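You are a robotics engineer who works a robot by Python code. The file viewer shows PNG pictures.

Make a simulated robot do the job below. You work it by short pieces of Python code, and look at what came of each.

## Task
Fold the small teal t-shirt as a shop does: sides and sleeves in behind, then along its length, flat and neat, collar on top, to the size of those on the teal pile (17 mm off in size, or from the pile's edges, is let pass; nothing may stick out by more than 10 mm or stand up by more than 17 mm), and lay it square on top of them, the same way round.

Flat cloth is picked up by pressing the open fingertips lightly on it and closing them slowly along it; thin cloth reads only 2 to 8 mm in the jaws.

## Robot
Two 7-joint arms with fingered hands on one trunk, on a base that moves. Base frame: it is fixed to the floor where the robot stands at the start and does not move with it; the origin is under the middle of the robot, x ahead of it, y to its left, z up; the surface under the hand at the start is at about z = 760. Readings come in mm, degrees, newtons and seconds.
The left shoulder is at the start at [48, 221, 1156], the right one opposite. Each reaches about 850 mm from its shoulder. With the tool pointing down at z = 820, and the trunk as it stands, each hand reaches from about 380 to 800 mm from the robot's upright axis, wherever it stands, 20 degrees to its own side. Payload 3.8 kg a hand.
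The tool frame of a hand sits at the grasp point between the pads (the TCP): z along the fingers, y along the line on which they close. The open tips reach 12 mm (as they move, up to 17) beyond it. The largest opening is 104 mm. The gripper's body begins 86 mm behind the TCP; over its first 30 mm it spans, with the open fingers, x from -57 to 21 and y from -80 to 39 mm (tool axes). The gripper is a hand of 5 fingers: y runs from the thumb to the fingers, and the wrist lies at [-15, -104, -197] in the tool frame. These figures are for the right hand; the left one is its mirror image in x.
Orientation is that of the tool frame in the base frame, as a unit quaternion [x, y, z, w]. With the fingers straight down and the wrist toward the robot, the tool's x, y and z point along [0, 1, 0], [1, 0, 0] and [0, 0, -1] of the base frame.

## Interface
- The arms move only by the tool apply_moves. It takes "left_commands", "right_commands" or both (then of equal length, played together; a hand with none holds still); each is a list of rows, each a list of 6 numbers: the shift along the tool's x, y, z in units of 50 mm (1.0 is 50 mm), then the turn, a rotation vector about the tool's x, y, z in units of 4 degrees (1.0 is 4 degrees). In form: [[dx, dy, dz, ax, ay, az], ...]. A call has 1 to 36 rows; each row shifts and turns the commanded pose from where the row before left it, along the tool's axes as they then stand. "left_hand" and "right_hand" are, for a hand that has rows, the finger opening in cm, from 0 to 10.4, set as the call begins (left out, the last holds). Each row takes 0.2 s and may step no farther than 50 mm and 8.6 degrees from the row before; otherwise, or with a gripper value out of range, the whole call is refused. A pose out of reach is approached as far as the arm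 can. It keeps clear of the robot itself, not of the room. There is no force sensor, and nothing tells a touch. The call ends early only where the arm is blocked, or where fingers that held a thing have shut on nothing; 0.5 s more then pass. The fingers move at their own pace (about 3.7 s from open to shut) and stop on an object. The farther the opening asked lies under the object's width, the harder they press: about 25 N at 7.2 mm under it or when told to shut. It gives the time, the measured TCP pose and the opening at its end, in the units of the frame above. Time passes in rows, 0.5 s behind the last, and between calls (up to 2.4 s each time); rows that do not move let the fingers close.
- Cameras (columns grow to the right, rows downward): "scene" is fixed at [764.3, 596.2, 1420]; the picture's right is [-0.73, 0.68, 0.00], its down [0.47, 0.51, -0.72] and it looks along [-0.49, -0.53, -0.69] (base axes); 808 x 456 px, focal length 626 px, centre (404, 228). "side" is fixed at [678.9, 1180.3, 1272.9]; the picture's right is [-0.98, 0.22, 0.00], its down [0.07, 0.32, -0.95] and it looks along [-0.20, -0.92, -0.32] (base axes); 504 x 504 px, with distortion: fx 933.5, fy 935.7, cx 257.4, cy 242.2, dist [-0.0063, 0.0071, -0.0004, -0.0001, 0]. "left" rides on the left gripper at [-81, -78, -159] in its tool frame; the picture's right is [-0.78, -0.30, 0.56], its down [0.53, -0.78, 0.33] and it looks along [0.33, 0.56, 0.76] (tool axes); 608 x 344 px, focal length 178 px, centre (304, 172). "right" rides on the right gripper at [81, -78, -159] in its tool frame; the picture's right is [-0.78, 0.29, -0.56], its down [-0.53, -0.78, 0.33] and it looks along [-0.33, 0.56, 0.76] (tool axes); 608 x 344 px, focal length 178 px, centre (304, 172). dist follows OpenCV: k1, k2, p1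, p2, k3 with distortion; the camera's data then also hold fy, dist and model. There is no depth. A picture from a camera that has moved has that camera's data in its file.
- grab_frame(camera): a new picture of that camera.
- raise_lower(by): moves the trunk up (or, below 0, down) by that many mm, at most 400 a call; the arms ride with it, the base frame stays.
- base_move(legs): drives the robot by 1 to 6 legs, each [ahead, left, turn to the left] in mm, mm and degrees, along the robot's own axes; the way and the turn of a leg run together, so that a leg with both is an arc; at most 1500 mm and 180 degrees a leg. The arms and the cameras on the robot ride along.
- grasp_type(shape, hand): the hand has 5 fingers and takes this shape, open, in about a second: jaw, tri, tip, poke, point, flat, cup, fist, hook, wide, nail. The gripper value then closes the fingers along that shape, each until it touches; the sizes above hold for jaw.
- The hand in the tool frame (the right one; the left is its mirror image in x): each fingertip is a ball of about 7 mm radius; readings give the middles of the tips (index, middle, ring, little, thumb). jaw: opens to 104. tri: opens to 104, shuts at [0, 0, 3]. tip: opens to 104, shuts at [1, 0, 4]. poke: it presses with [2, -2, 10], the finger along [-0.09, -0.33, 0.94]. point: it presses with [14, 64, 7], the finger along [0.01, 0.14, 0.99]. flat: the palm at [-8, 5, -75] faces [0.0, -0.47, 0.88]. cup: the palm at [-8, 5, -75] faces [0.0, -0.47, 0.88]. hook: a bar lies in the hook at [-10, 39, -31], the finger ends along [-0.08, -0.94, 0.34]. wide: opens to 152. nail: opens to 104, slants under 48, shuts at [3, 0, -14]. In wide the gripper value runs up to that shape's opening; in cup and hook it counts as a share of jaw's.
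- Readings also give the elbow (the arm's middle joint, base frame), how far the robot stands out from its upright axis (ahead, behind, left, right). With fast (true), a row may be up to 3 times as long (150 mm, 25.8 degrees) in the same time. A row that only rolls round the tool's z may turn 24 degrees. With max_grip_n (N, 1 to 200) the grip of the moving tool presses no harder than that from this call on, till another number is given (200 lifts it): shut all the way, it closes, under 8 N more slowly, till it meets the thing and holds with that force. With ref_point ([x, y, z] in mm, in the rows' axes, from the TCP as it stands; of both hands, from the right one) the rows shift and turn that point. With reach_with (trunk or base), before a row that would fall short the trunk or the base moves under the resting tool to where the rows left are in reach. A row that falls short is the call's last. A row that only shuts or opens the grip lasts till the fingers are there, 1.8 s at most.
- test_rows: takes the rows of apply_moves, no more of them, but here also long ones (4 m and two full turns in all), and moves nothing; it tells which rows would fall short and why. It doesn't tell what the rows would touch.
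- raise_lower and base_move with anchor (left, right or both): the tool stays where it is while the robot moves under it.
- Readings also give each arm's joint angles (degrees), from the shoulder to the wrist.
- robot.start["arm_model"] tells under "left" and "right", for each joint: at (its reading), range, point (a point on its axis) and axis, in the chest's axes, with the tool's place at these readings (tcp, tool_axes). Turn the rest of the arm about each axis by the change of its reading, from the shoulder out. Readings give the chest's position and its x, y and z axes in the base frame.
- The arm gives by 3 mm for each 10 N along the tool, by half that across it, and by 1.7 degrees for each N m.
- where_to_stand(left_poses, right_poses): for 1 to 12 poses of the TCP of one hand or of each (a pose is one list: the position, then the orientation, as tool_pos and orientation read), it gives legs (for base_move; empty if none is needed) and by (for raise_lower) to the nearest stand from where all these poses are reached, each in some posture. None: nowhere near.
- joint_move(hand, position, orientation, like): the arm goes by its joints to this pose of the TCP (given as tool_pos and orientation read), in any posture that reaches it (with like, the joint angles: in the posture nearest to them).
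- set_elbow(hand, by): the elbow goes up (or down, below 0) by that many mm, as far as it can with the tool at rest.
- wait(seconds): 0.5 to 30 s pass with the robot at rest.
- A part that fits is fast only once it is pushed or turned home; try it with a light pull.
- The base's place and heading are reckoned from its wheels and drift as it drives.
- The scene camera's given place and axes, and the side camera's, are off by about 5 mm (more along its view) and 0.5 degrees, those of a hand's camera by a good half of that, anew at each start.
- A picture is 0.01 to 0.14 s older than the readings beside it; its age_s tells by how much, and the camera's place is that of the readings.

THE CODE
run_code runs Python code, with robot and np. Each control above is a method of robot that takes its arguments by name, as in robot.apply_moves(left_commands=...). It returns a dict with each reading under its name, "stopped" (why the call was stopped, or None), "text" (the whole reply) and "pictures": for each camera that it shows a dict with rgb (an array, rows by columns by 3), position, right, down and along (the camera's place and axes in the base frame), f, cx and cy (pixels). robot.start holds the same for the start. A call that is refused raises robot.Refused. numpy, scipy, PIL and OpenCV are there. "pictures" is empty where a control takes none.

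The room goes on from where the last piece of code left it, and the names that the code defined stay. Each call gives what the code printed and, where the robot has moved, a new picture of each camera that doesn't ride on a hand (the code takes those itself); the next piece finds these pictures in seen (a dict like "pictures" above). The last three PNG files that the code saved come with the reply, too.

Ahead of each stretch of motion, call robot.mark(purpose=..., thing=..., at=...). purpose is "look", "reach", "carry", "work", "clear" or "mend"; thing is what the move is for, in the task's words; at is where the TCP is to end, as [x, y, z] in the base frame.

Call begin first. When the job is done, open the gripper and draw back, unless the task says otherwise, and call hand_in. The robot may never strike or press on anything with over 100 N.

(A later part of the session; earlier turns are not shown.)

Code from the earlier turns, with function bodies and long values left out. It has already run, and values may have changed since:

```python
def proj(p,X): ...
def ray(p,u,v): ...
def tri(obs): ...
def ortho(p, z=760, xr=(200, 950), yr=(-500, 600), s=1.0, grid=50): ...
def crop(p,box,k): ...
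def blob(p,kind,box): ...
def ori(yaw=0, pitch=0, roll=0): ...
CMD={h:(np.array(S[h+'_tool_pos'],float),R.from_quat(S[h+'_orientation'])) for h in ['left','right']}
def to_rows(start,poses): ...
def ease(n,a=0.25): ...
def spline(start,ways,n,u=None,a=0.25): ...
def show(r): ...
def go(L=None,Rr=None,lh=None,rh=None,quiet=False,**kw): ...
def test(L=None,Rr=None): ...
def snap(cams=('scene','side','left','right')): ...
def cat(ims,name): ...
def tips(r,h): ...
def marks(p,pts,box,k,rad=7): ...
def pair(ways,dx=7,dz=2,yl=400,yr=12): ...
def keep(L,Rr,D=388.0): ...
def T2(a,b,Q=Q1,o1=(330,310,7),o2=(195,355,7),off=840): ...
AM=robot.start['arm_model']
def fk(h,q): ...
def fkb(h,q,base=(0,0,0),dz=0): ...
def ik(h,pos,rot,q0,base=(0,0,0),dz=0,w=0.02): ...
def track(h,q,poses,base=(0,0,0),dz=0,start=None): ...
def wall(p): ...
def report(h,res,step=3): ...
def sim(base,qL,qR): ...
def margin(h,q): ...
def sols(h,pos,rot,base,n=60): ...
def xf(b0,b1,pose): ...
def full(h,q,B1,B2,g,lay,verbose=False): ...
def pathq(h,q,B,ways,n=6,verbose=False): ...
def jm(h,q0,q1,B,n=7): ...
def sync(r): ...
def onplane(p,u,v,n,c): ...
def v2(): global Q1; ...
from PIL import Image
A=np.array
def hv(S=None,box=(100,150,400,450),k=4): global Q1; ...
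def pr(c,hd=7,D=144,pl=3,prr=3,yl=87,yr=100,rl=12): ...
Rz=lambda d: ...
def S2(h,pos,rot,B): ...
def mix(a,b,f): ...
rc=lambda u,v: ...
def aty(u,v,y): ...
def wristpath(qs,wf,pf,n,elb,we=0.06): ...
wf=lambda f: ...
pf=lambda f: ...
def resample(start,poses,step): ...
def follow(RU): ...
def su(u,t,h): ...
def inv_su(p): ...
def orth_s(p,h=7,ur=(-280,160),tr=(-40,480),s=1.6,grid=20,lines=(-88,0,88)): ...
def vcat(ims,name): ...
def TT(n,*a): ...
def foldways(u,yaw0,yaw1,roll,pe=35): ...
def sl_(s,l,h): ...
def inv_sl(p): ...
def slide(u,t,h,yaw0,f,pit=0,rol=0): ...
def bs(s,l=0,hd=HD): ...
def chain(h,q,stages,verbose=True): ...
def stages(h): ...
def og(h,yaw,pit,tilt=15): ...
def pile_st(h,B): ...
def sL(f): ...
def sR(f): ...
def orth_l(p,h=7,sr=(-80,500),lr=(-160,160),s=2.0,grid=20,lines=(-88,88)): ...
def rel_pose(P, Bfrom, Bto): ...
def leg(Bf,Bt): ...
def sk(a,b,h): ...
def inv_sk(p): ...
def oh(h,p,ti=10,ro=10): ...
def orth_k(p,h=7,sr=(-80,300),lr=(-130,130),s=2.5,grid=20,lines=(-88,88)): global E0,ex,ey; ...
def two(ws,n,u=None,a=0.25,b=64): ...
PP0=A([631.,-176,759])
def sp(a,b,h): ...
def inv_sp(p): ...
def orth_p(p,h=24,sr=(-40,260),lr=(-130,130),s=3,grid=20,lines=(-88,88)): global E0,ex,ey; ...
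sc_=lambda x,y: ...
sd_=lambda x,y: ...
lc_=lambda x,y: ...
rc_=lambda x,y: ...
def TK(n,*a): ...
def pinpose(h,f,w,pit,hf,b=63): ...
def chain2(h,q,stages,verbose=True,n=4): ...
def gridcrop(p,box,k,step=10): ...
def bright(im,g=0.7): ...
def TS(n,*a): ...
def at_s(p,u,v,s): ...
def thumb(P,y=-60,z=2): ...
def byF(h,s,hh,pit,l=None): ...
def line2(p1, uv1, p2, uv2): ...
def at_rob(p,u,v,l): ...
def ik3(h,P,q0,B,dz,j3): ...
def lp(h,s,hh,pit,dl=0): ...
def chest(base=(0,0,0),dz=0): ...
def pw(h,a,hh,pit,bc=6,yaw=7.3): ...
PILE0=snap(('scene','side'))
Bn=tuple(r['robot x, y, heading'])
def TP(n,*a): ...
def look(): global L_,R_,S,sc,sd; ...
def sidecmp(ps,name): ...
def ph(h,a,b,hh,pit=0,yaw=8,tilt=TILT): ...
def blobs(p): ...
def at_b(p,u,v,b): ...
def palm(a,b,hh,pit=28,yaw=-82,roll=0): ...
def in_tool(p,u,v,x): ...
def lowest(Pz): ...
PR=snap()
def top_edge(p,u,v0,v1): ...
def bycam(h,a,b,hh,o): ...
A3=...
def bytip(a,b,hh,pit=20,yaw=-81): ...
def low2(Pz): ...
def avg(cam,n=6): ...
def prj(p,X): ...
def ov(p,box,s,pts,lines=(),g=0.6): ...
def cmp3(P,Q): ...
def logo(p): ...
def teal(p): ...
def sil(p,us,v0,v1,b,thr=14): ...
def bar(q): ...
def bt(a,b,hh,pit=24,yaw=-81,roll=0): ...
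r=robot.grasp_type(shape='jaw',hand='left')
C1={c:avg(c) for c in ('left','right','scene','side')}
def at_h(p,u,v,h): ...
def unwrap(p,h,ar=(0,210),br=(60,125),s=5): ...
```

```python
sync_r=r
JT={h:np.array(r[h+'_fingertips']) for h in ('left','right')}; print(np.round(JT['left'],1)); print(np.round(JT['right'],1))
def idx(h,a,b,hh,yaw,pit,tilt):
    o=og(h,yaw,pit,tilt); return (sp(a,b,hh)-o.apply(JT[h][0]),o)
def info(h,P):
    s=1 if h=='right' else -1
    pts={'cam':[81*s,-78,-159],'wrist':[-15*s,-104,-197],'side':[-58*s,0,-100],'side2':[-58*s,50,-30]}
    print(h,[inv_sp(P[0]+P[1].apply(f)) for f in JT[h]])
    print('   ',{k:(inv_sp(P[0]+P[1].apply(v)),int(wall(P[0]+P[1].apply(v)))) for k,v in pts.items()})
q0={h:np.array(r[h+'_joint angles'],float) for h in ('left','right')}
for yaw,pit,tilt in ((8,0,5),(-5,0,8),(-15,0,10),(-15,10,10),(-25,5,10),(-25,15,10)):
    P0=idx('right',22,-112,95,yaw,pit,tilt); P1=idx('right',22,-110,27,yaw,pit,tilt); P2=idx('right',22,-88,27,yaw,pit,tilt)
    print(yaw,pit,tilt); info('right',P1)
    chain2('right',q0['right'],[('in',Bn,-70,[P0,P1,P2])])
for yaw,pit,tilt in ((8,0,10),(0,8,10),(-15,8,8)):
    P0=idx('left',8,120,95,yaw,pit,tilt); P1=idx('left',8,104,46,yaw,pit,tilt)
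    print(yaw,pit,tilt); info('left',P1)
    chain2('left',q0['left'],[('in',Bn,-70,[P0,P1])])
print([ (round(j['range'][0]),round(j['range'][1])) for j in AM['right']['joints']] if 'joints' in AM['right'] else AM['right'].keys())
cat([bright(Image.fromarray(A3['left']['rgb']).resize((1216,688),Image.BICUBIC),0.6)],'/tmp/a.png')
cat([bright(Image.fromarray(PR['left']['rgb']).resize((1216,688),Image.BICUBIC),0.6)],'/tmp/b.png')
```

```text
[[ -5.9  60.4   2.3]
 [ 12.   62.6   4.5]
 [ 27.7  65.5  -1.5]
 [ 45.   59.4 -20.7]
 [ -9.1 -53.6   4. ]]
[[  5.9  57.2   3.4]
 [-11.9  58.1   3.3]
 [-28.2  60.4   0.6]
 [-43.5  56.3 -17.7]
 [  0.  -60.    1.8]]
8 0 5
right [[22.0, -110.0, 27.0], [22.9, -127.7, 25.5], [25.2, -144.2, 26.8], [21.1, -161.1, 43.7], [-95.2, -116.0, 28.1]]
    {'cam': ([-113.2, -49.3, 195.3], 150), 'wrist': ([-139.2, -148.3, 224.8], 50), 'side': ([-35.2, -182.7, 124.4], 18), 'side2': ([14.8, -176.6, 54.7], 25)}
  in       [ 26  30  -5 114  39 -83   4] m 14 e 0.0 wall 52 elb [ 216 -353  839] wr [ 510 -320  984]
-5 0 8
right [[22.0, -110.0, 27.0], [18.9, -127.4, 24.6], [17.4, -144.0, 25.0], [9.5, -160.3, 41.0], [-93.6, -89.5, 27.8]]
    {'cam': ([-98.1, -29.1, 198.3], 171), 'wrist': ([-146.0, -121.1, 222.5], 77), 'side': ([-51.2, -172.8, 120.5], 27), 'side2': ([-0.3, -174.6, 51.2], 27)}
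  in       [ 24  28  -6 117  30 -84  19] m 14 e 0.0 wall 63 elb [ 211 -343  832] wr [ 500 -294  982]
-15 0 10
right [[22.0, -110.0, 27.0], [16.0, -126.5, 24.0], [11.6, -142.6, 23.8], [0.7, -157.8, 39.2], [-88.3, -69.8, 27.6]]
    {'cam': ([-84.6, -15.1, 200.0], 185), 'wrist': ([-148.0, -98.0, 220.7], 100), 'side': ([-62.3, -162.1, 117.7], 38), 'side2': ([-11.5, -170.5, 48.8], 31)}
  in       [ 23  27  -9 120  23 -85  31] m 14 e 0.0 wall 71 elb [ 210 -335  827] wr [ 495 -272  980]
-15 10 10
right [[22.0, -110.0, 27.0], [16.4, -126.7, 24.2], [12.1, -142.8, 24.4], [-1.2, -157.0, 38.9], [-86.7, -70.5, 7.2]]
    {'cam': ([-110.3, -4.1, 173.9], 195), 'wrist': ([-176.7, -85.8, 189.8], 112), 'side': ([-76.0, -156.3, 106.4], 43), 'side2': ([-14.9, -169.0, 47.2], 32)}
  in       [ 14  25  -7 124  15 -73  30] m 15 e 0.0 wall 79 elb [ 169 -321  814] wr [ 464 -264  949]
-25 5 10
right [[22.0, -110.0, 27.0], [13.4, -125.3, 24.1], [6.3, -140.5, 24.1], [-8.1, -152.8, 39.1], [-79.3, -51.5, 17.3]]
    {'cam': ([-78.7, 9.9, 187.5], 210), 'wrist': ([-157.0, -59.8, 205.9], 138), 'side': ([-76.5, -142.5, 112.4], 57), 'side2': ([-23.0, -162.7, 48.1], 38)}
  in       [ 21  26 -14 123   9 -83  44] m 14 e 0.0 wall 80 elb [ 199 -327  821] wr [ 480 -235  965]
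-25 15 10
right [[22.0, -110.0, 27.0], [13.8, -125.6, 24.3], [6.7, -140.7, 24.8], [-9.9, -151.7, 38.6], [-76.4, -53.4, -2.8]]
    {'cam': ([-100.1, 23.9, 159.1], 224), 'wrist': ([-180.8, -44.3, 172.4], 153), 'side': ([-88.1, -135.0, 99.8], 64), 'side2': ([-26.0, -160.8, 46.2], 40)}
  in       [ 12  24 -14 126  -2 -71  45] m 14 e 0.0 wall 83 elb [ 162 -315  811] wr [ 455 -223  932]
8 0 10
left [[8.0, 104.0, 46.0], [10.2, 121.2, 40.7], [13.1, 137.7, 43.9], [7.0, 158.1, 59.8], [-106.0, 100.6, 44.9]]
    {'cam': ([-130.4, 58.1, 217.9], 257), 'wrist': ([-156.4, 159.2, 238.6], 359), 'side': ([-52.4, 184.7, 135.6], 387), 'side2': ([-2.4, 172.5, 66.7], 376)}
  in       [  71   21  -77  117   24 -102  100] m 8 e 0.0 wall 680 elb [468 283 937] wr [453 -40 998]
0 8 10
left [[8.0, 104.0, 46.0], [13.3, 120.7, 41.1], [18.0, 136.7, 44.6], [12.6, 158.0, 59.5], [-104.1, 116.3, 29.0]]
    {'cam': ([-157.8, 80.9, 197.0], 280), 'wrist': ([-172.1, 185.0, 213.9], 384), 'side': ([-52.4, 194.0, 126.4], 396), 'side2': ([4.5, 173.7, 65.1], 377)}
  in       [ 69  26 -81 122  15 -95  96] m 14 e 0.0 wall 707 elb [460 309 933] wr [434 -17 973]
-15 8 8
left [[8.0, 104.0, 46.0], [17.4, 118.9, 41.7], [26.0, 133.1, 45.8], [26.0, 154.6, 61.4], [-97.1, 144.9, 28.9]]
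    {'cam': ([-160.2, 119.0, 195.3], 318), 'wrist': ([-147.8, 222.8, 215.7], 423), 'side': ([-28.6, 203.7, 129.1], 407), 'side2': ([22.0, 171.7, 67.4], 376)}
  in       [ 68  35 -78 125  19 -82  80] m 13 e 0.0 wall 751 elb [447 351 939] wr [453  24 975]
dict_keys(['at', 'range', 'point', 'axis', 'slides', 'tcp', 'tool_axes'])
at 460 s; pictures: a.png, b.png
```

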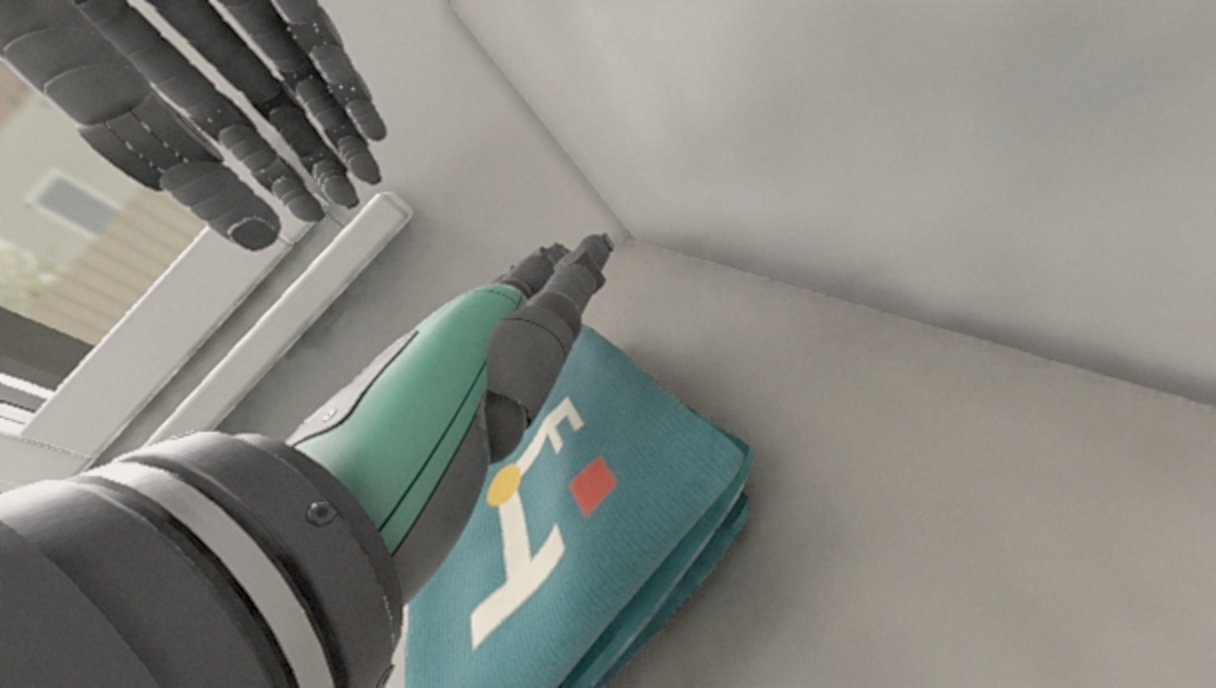

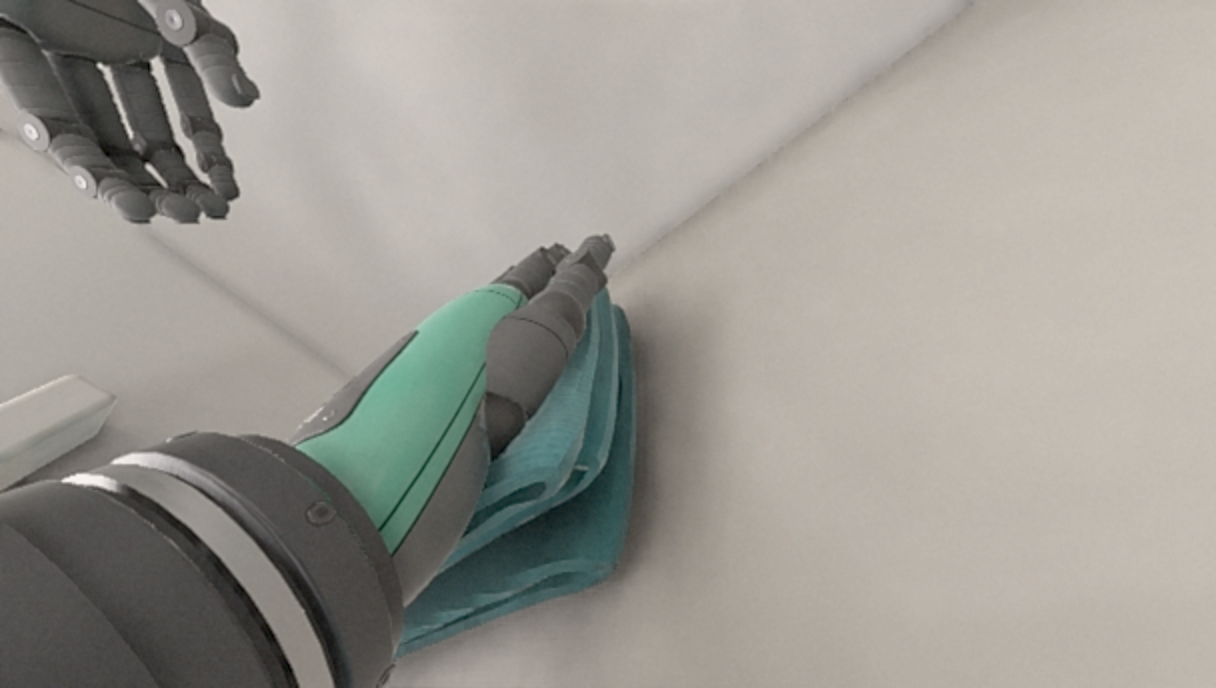

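```python
p=A3['left']
for u,v in ((316,119),(430,153),(520,178),(604,202)):
    x=at_h(p,u,v,0); print(x,round(wall(sp(*x)),1))
im=bright(gridcrop(p,(340,200,390,270),12),0.6); im.save('/tmp/a.png') if hasattr(im,'save') else Image.fromarray(im).save('/tmp/a.png')
print('mine',at_h(p,371,226,52),'top pile',at_h(p,375.3,227,28),at_h(p,375,238,24),'low',at_h(p,374.5,253,9))
OR=(-25,2,10); OL=(-12,7,8)
RW=[idx('right',28,-104,110,*OR),idx('right',22,-111,62,*OR),idx('right',22,-109,27,*OR)]
LW=[idx('left',16,128,105,*OL),idx('left',11,118,65,*OL),idx('left',11,114,43,*OL)]
Rp_=spline(CMD['right'],RW,18); Lp=spline(CMD['left'],LW,18)
for P,Q in list(zip(Rp_,Lp))[1::2]:
    ws=[wall(P[0]+P[1].apply(v)) for v in ([-58,50,-30],[-58,0,-100],[-15,-104,-197])]
    cr=P[0]+P[1].apply([81,-78,-159]); cl=Q[0]+Q[1].apply([-81,-78,-159])
    print(inv_sp(P[0]+P[1].apply(JT['right'][0])),np.round(ws),inv_sp(Q[0]+Q[1].apply(JT['left'][0])),'cams',int(np.linalg.norm(cr-cl)),'low',round(min(inv_sp(P[0]+P[1].apply(f))[2] for f in JT['right'])))
info('right',RW[-1]); info('left',LW[-1])
chain2('right',q0['right'],[('in',Bn,-70,RW)]); chain2('left',q0['left'],[('in',Bn,-70,LW)])
t=robot.test_rows(left_commands=to_rows(CMD['left'],Lp),right_commands=to_rows(CMD['right'],Rp_)); print(t['text'][:700])
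```

```text
[337.4, -199.0, 0.0] 11.1
[41.3, -191.4, 0.0] 11.3
[-28.8, -191.1, 0.0] 9.8
[-64.4, -190.6, 0.0] 9.4
mine [0.6, -86.5, 52.0] top pile [12.2, -89.1, 28.0] [8.0, -81.8, 24.0] low [7.4, -71.4, 9.0]
[102.2, -1.9, 243.5] [133. 114. 131.] [67.9, 150.0, 202.7] cams 136 low 236
[86.5, -23.4, 230.3] [112. 100. 128.] [55.0, 148.1, 188.5] cams 143 low 224
[69.8, -46.3, 208.8] [ 91.  85. 126.] [41.7, 144.5, 169.6] cams 148 low 203
[55.0, -66.8, 182.2] [ 73.  74. 128.] [30.5, 139.6, 148.6] cams 150 low 178
[42.0, -84.7, 151.9] [ 58.  67. 132.] [21.7, 133.8, 126.1] cams 151 low 148
[30.8, -100.2, 119.2] [ 47.  62. 138.] [15.5, 127.5, 102.4] cams 151 low 116
[23.2, -109.8, 79.6] [ 38.  55. 134.] [11.7, 120.5, 75.6] cams 148 low 76
[21.8, -110.5, 41.7] [ 37.  55. 133.] [10.8, 115.5, 52.2] cams 143 low 38
[22.0, -109.0, 27.0] [ 39.  56. 135.] [11.0, 114.0, 43.0] cams 140 low 24
right [[22.0, -109.0, 27.0], [13.3, -124.3, 24.0], [6.2, -139.4, 23.9], [-7.6, -152.2, 39.2], [-79.6, -50.3, 23.5]]
    {'cam': ([-71.5, 6.3, 195.1], 207), 'wrist': ([-148.9, -64.0, 215.0], 134), 'side': ([-72.7, -144.0, 115.7], 56), 'side2': ([-22.1, -162.3, 48.5], 38)}
left [[11.0, 114.0, 43.0], [19.5, 129.4, 38.6], [27.4, 144.0, 42.7], [26.6, 165.4, 58.5], [-96.3, 149.4, 27.9]]
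    {'cam': ([-155.3, 119.3, 195.0], 318), 'wrist': ([-148.0, 223.4, 216.0], 423), 'side': ([-29.4, 211.2, 127.4], 414), 'side2': ([21.8, 182.2, 64.7], 386)}
  in       [ 23  28 -12 120  15 -85  43] m 14 e 0.0 wall 79 elb [ 207 -340  829] wr [ 492 -260  974]
  in       [ 68  35 -78 126  19 -84  83] m 13 e 0.0 wall 751 elb [447 352 939] wr [453  25 975]
every row is in reach
left fingertips at the last pose, as now bent (base frame): [[624.0, -61.0, 801.0], [628.0, -45.0, 797.0], [632.0, -28.0, 799.0], [630.0, -9.0, 815.0], [510.0, -31.0, 786.0]]
right fingertips at the last pose, as now bent (base frame): [[667.0, -281.0, 786.0], [661.0, -297.0, 782.0], [656.0, -313.0, 783.0], [644.0, -328.0, 798.0], [559.0, -237.0, 782.0]]
at 463 s; pictures: scene, side, a.png
```

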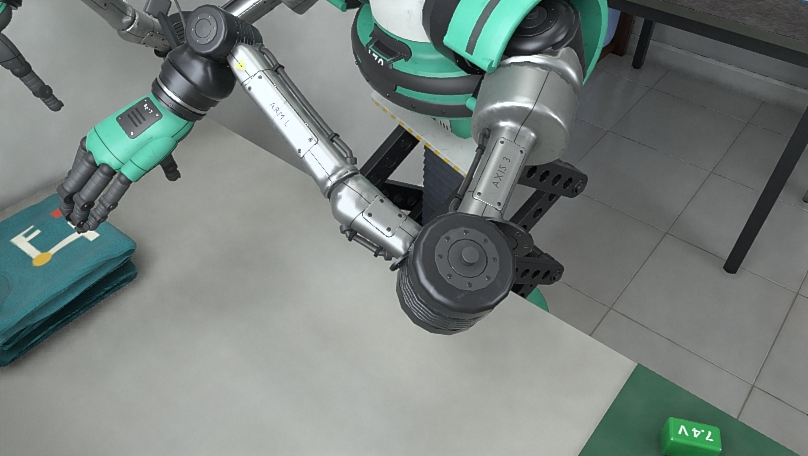

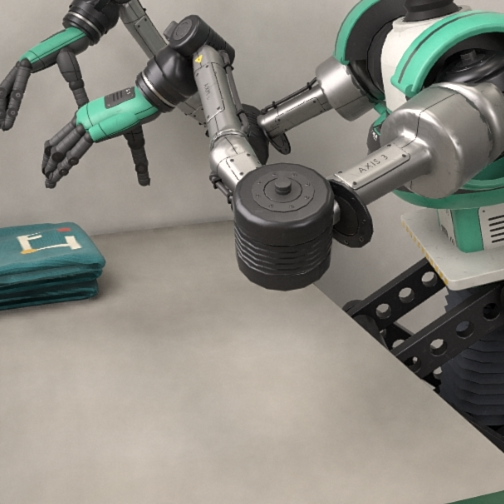

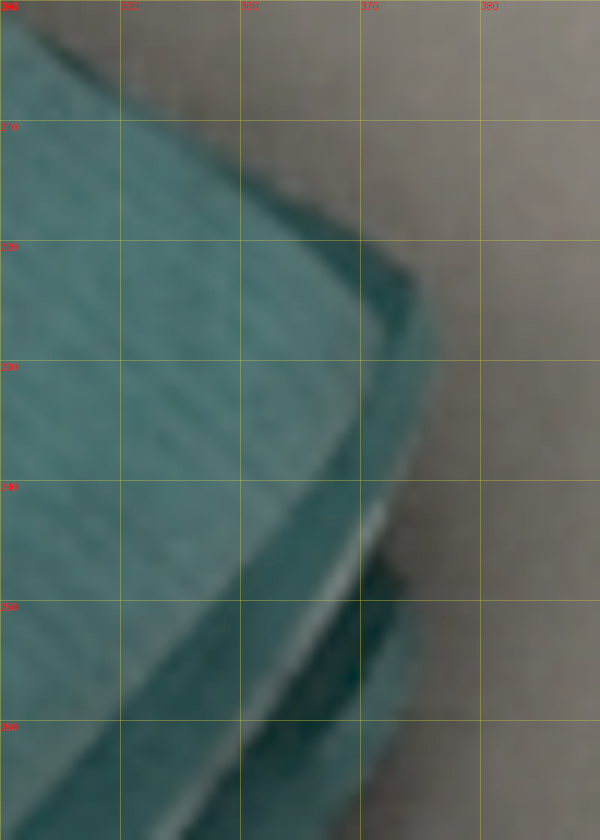

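```python
for dz in (-70,-10):
  for OR in ((-25,2,10),(-35,3,8),(-45,3,8),(-45,0,5),(-55,0,5),(-35,6,5)):
    RW=[idx('right',28,-104,110,*OR),idx('right',22,-111,62,*OR),idx('right',22,-109,27,*OR)]
    print(dz,OR,'thumb',inv_sp(RW[-1][0]+RW[-1][1].apply(JT['right'][4])),'cam',inv_sp(RW[-1][0]+RW[-1][1].apply([81,-78,-159])),'mid',inv_sp(RW[-1][0]+RW[-1][1].apply(JT['right'][1])))
    chain2('right',q0['right'],[('in',Bn,dz,RW)])
print(AM['right']['range'])
```

```text
-70 (-25, 2, 10) thumb [-79.6, -50.3, 23.5] cam [-71.5, 6.3, 195.1] mid [13.3, -124.3, 24.0]
  in       [ 23  28 -12 120  15 -85  43] m 14 e 0.0 wall 79 elb [ 207 -340  829] wr [ 492 -260  974]
-70 (-35, 3, 8) thumb [-67.8, -33.6, 21.6] cam [-48.0, 27.1, 191.0] mid [10.7, -122.6, 24.7]
  in       [ 27  28 -20 120   5 -91  55] m 10 e 0.0 wall 84 elb [ 225 -338  832] wr [ 499 -222  973]
-70 (-45, 3, 8) thumb [-53.3, -19.1, 21.6] cam [-23.3, 37.1, 191.0] mid [8.5, -120.4, 24.7]
  in       [ 31  26 -25 117  -1 -98  65] m 5 e 0.0 wall 89 elb [ 245 -327  834] wr [ 512 -194  973]
-70 (-45, 0, 5) thumb [-53.3, -19.0, 28.1] cam [-10.9, 35.5, 195.3] mid [8.4, -120.4, 25.5]
  in       [  39   31  -31  115    8 -101   70] m 2 e 0.0 wall 65 elb [ 267 -353  859] wr [ 527 -194  984]
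-70 (-55, 0, 5) thumb [-36.6, -7.3, 28.1] cam [14.7, 39.0, 195.3] mid [6.6, -117.9, 25.5]
  in       [  60   41  -57  110   23 -103   97] m 2 e 0.0 wall 17 elb [ 310 -396  932] wr [ 544 -170  984]
-70 (-35, 6, 5) thumb [-67.4, -33.8, 15.8] cam [-47.8, 39.1, 180.3] mid [10.7, -122.7, 25.7]
  in       [ 28  29 -23 120   1 -91  57] m 10 e 0.0 wall 80 elb [ 226 -342  835] wr [ 497 -208  966]
-10 (-25, 2, 10) thumb [-79.6, -50.3, 23.5] cam [-71.5, 6.3, 195.1] mid [13.3, -124.3, 24.0]
  in       [ 18  26 -15 109  12 -74  42] m 15 e 0.0 wall 89 elb [ 181 -324  888] wr [ 492 -260  974]
-10 (-35, 3, 8) thumb [-67.8, -33.6, 21.6] cam [-48.0, 27.1, 191.0] mid [10.7, -122.6, 24.7]
  in       [ 21  25 -22 109   2 -80  56] m 15 e 0.0 wall 92 elb [ 196 -320  890] wr [ 499 -222  973]
-10 (-45, 3, 8) thumb [-53.3, -19.1, 21.6] cam [-23.3, 37.1, 191.0] mid [8.5, -120.4, 24.7]
  in       [ 25  23 -26 106  -5 -86  67] m 15 e 0.0 wall 96 elb [ 215 -309  890] wr [ 512 -194  973]
-10 (-45, 0, 5) thumb [-53.3, -19.0, 28.1] cam [-10.9, 35.5, 195.3] mid [8.4, -120.4, 25.5]
  in       [ 29  23 -28 104  -1 -90  65] m 12 e 0.0 wall 96 elb [ 231 -311  897] wr [ 527 -194  984]
-10 (-55, 0, 5) thumb [-36.6, -7.3, 28.1] cam [14.7, 39.0, 195.3] mid [6.6, -117.9, 25.5]
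  in       [ 32  20 -31  99  -6 -96  74] m 7 e 0.0 wall 97 elb [ 251 -295  899] wr [ 544 -170  984]
-10 (-35, 6, 5) thumb [-67.4, -33.8, 15.8] cam [-47.8, 39.1, 180.3] mid [10.7, -122.7, 25.7]
  in       [ 22  26 -25 109  -3 -80  58] m 15 e 0.0 wall 91 elb [ 198 -322  891] wr [ 497 -208  966]
[[-66.0, 170.0], [-23.0, 147.0], [-147.0, 147.0], [2.0, 144.0], [-164.0, 164.0], [-115.0, 115.0], [-172.0, 172.0]]
at 463 s; pictures: none, as the robot has not moved
```

```python
OR=(-35,3,8); OL=(-12,5,8)
robot.mark(purpose='mend',thing="teal pile: square its top shirt with the small teal t-shirt",at=[float(x) for x in idx('right',22,-109,27,*OR)[0]])
r=robot.raise_lower(by=60); sync(r); show(r)
RW=[idx('right',30,-100,125,*OR),idx('right',22,-110,72,*OR)]
LW=[idx('left',17,128,125,*OL),idx('left',11,118,80,*OL)]
Rp_=spline(CMD['right'],RW,14); Lp=spline(CMD['left'],LW,14)
q1={h:np.array(r[h+'_joint angles'],float) for h in ('left','right')}
_,w1=chain2('right',q1['right'],[('in',Bn,-10,RW)]); _,w2=chain2('left',q1['left'],[('in',Bn,-10,LW)])
t=robot.test_rows(left_commands=to_rows(CMD['left'],Lp),right_commands=to_rows(CMD['right'],Rp_)); print(t['text'][:60])
assert 'every row is in reach' in t['text'] and w1[2]>85
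r=go(L=Lp,Rr=Rp_)
if r['stopped']: sync(r)
print('elbow-wall',wall(r['right_elbow']))
for h in ('left','right'): print(h,[inv_sp(p) for p in tips(r,h)])
D0={c:avg(c) for c in ('left','right','scene','side')}
Image.fromarray(np.vstack([D0['left']['rgb'],D0['right']['rgb']])).resize((1216,1376),Image.LANCZOS).save('/tmp/hands2.png')
cat([bright(orth_p(p,28,(-50,120),(-140,140),3.5,10,()),0.6) for p in (D0['left'],D0['right'])],'/tmp/a.png')
print(inv_sp(D0['left']['position']),inv_sp(D0['right']['position']))
```

```text
left [ 622.5  -10.  1017. ] err [0. 0. 0.] rot [0. 0. 0.] w 96.6 j [56.9, 22.0, -41.7, 120.8, 22.6, -100.9, 65.1] elb [424.0, 307.1, 980.8]
right [ 681.5 -169.3 1061.3] err [0. 0. 0.] rot [0. 0. 0.] w 102.8 j [61.5, 19.9, -17.1, 95.7, 45.5, -96.1, 19.3] elb [352.0, -313.0, 1005.0]
t 464.3 stopped None chest [119.5, 35.1, 1152.9] base [107.9, 33.6, -8.2]
  in       [ 26  29 -23 113   6 -86  57] m 19 e 0.0 wall 85 elb [ 212 -336  904] wr [ 500 -223 1018]
  in       [ 42  27 -58 119  11 -84  63] m 16 e 0.0 wall 713 elb [368 331 928] wr [ 458   27 1019]
every row is in reach
left fingertips at the last pose, as n
left [567.1 -39.8 837.1] err [-0.7 -0.7  1.9] rot [0.1 0.2 0.1] w 96.6 j [41.7, 26.0, -57.8, 118.2, 10.7, -84.0, 63.3] elb [367.8, 330.0, 929.0]
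right [ 617.7 -252.9  832.1] err [0.1 1.3 1.6] rot [ 0.5 -0.2  0.1] w 102.8 j [25.3, 29.2, -22.2, 112.6, 6.9, -85.6, 56.8] elb [211.1, -335.0, 907.1]
t 468.5 stopped None chest [119.3, 35.2, 1152.8] base [108.0, 33.5, -8.2]
elbow-wall 92.12349999999998
left [[9.1, 117.4, 80.7], [15.2, 134.0, 78.1], [21.0, 149.5, 79.2], [23.0, 169.2, 95.1], [-101.0, 163.5, 70.9]]
right [[22.3, -108.7, 73.5], [11.7, -121.1, 70.5], [1.5, -135.9, 71.4], [-14.2, -145.6, 87.0], [-67.5, -33.3, 68.3]]
[-150.3, 121.7, 239.4] [-49.2, 27.6, 238.8]
at 477 s; pictures: scene, side, hands2.png, a.png
```

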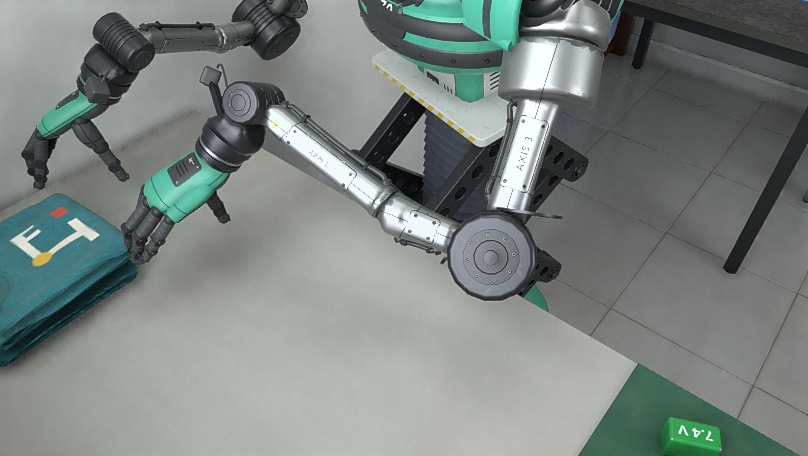

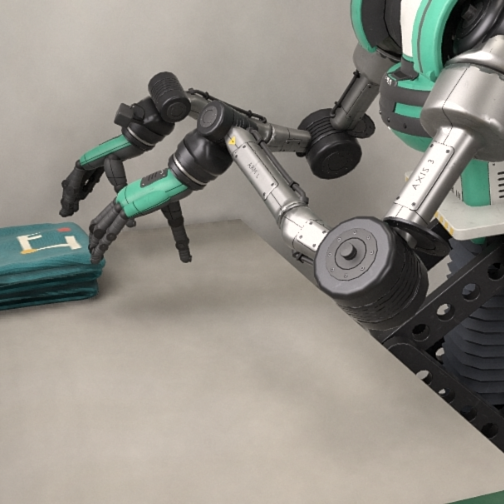

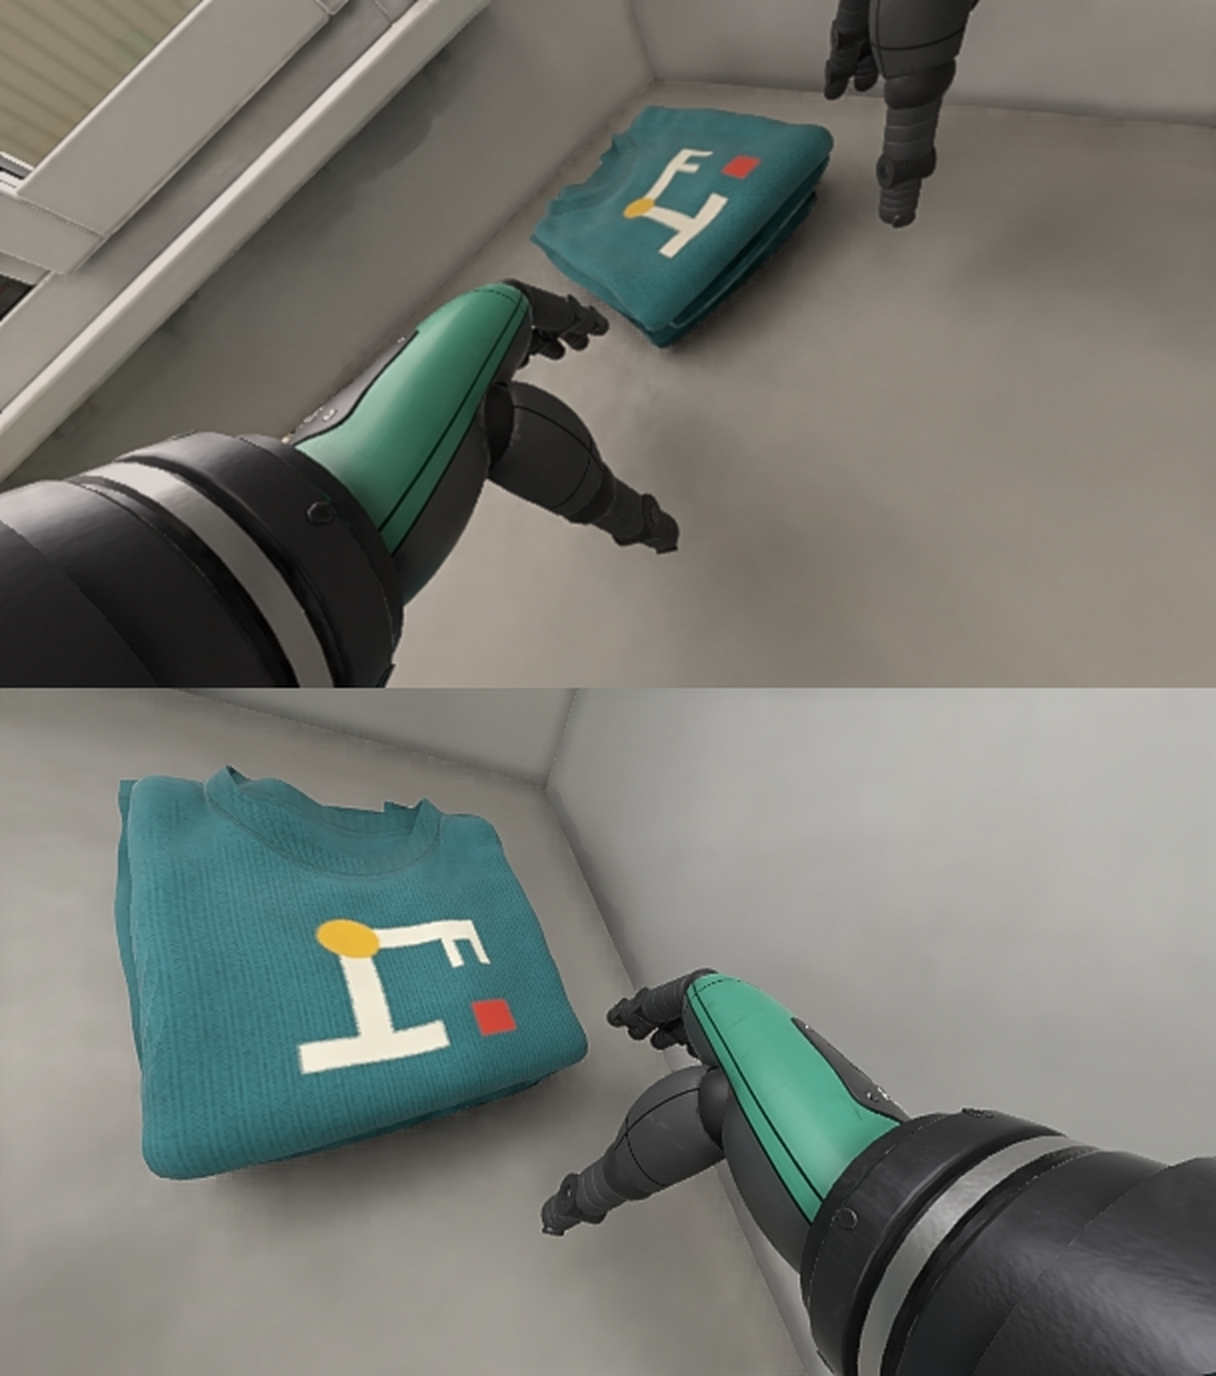

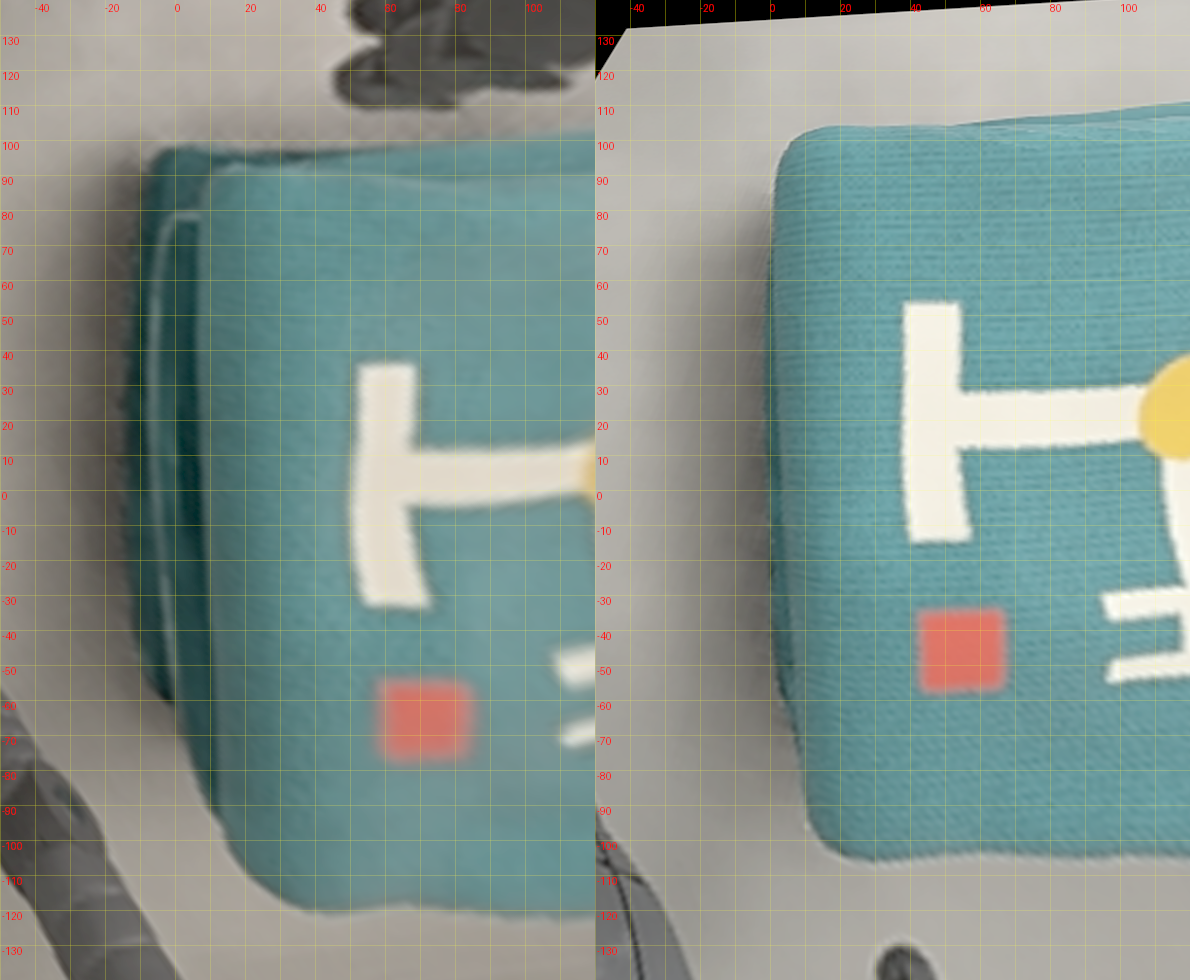

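```python
JT={h:np.array(r[h+'_fingertips']) for h in ('left','right')}
RW=[idx('right',22,-109,34,*OR),idx('right',22,-106,26,*OR),idx('right',22,-99,26,*OR),idx('right',22,-93,26,*OR)]
LW=[idx('left',12,114,48,*OL),idx('left',12,109,42,*OL),idx('left',12,102.5,42,*OL),idx('left',12,102,42,*OL)]
u=[0,38,52,68,88]
Rp_=spline(CMD['right'],RW,12,u=u); Lp=spline(CMD['left'],LW,12,u=u)
for P,Q in zip(Rp_,Lp): print(inv_sp(P[0]+P[1].apply(JT['right'][0])),inv_sp(Q[0]+Q[1].apply(JT['left'][0])))
info('right',RW[-1]); info('left',LW[-1])
t=robot.test_rows(left_commands=to_rows(CMD['left'],Lp),right_commands=to_rows(CMD['right'],Rp_)); print(t['text'][:60])
assert 'every row is in reach' in t['text']
robot.mark(purpose='mend',thing="teal pile: square its top shirt with the small teal t-shirt",at=[float(x) for x in RW[-1][0]])
r=go(L=Lp,Rr=Rp_)
if r['stopped']: sync(r)
print('elbow-wall',wall(r['right_elbow']))
for h in ('left','right'): print(h,[inv_sp(p) for p in tips(r,h)])
D1={c:avg(c) for c in ('left','right','scene','side')}
def cmp4(P,Q):
    cat([bright(orth_p(p,28,(-30,100),(-140,140),3.5,10,()),0.5) for p in (P['left'],Q['left'])]+[bright(orth_p(p,54,(-30,100),(-140,140),3.5,10,()),0.6) for p in (P['right'],Q['right'])],'/tmp/a.png')
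    vcat([bright(orth_p(p,0,(-20,230),(20,105),6,10,()),0.45) for p in (P['scene'],Q['scene'])],'/tmp/b.png')
    cat([bright(gridcrop(p,(0,215,115,320),8),0.45) for p in (P['side'],Q['side'])],'/tmp/c.png')
    for q in (P,Q): print(logo(q['right']),logo(q['scene']))
cmp4(D0,D1)
```

```text
[22.0, -110.0, 69.0] [10.0, 117.8, 76.6]
[22.0, -109.9, 61.4] [10.5, 117.6, 70.2]
[22.0, -109.8, 52.0] [11.0, 116.9, 62.4]
[22.0, -109.5, 43.4] [11.5, 115.8, 55.4]
[22.0, -109.2, 36.1] [11.9, 114.5, 49.6]
[22.0, -108.1, 29.5] [12.1, 112.2, 44.6]
[22.0, -105.7, 26.0] [12.0, 108.6, 42.0]
[22.0, -101.7, 26.0] [12.0, 104.2, 42.0]
[22.0, -98.0, 26.0] [12.0, 102.4, 42.0]
[22.0, -95.2, 26.0] [12.0, 102.1, 42.0]
[22.0, -93.5, 26.0] [12.0, 102.0, 42.0]
[22.0, -93.0, 26.0] [12.0, 102.0, 42.0]
right [[22.0, -93.0, 26.0], [11.3, -105.4, 23.1], [1.1, -120.2, 24.2], [-14.6, -129.8, 40.0], [-67.8, -17.6, 20.6]]
    {'cam': ([-48.0, 43.1, 190.0], 244), 'wrist': ([-136.4, -11.8, 212.8], 187), 'side': ([-76.3, -107.5, 116.4], 92), 'side2': ([-30.5, -136.9, 49.8], 64)}
left [[12.0, 102.0, 42.0], [18.2, 118.6, 39.4], [24.1, 134.1, 40.4], [26.0, 153.8, 56.4], [-97.9, 148.4, 31.6]]
    {'cam': ([-148.0, 105.5, 200.4], 305), 'wrist': ([-140.0, 209.4, 222.3], 410), 'side': ([-24.4, 198.3, 129.7], 401), 'side2': ([24.8, 170.0, 65.0], 374)}
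every row is in reach
left fingertips at the last pose, as n
left [571.3 -54.6 799.6] err [-0.9 -0.1  1.5] rot [0.1 0.2 0.1] w 96.6 j [39.9, 23.5, -60.2, 112.0, 6.8, -78.9, 64.2] elb [359.9, 318.0, 919.1]
right [ 615.5 -235.5  786.4] err [0.3 1.9 1.9] rot [ 0.4 -0.1  0.2] w 101.1 j [22.4, 27.9, -25.9, 109.1, 2.6, -80.1, 60.2] elb [200.0, -326.0, 898.0]
t 481.8 stopped None chest [119.2, 35.3, 1152.9] base [108.0, 33.6, -8.2]
elbow-wall 102.39999999999998
left [[11.2, 102.1, 43.2], [17.3, 118.7, 40.6], [23.1, 134.3, 41.7], [25.1, 153.9, 57.6], [-98.9, 148.3, 33.4]]
right [[23.8, -92.8, 29.2], [12.0, -103.5, 24.7], [1.8, -118.3, 25.7], [-13.8, -128.1, 41.3], [-67.3, -15.9, 22.7]]
{'yellow': [94.2, 24.5], 'red': [39.5, -33.7]} {'yellow': [96.6, 17.0], 'red': [34.3, -50.2]}
{'yellow': [98.1, 31.6], 'red': [43.5, -24.5]} {'yellow': [101.8, 24.1], 'red': [37.0, -39.9]}
at 490 s; pictures: scene, side, a.png, b.png, c.png
```

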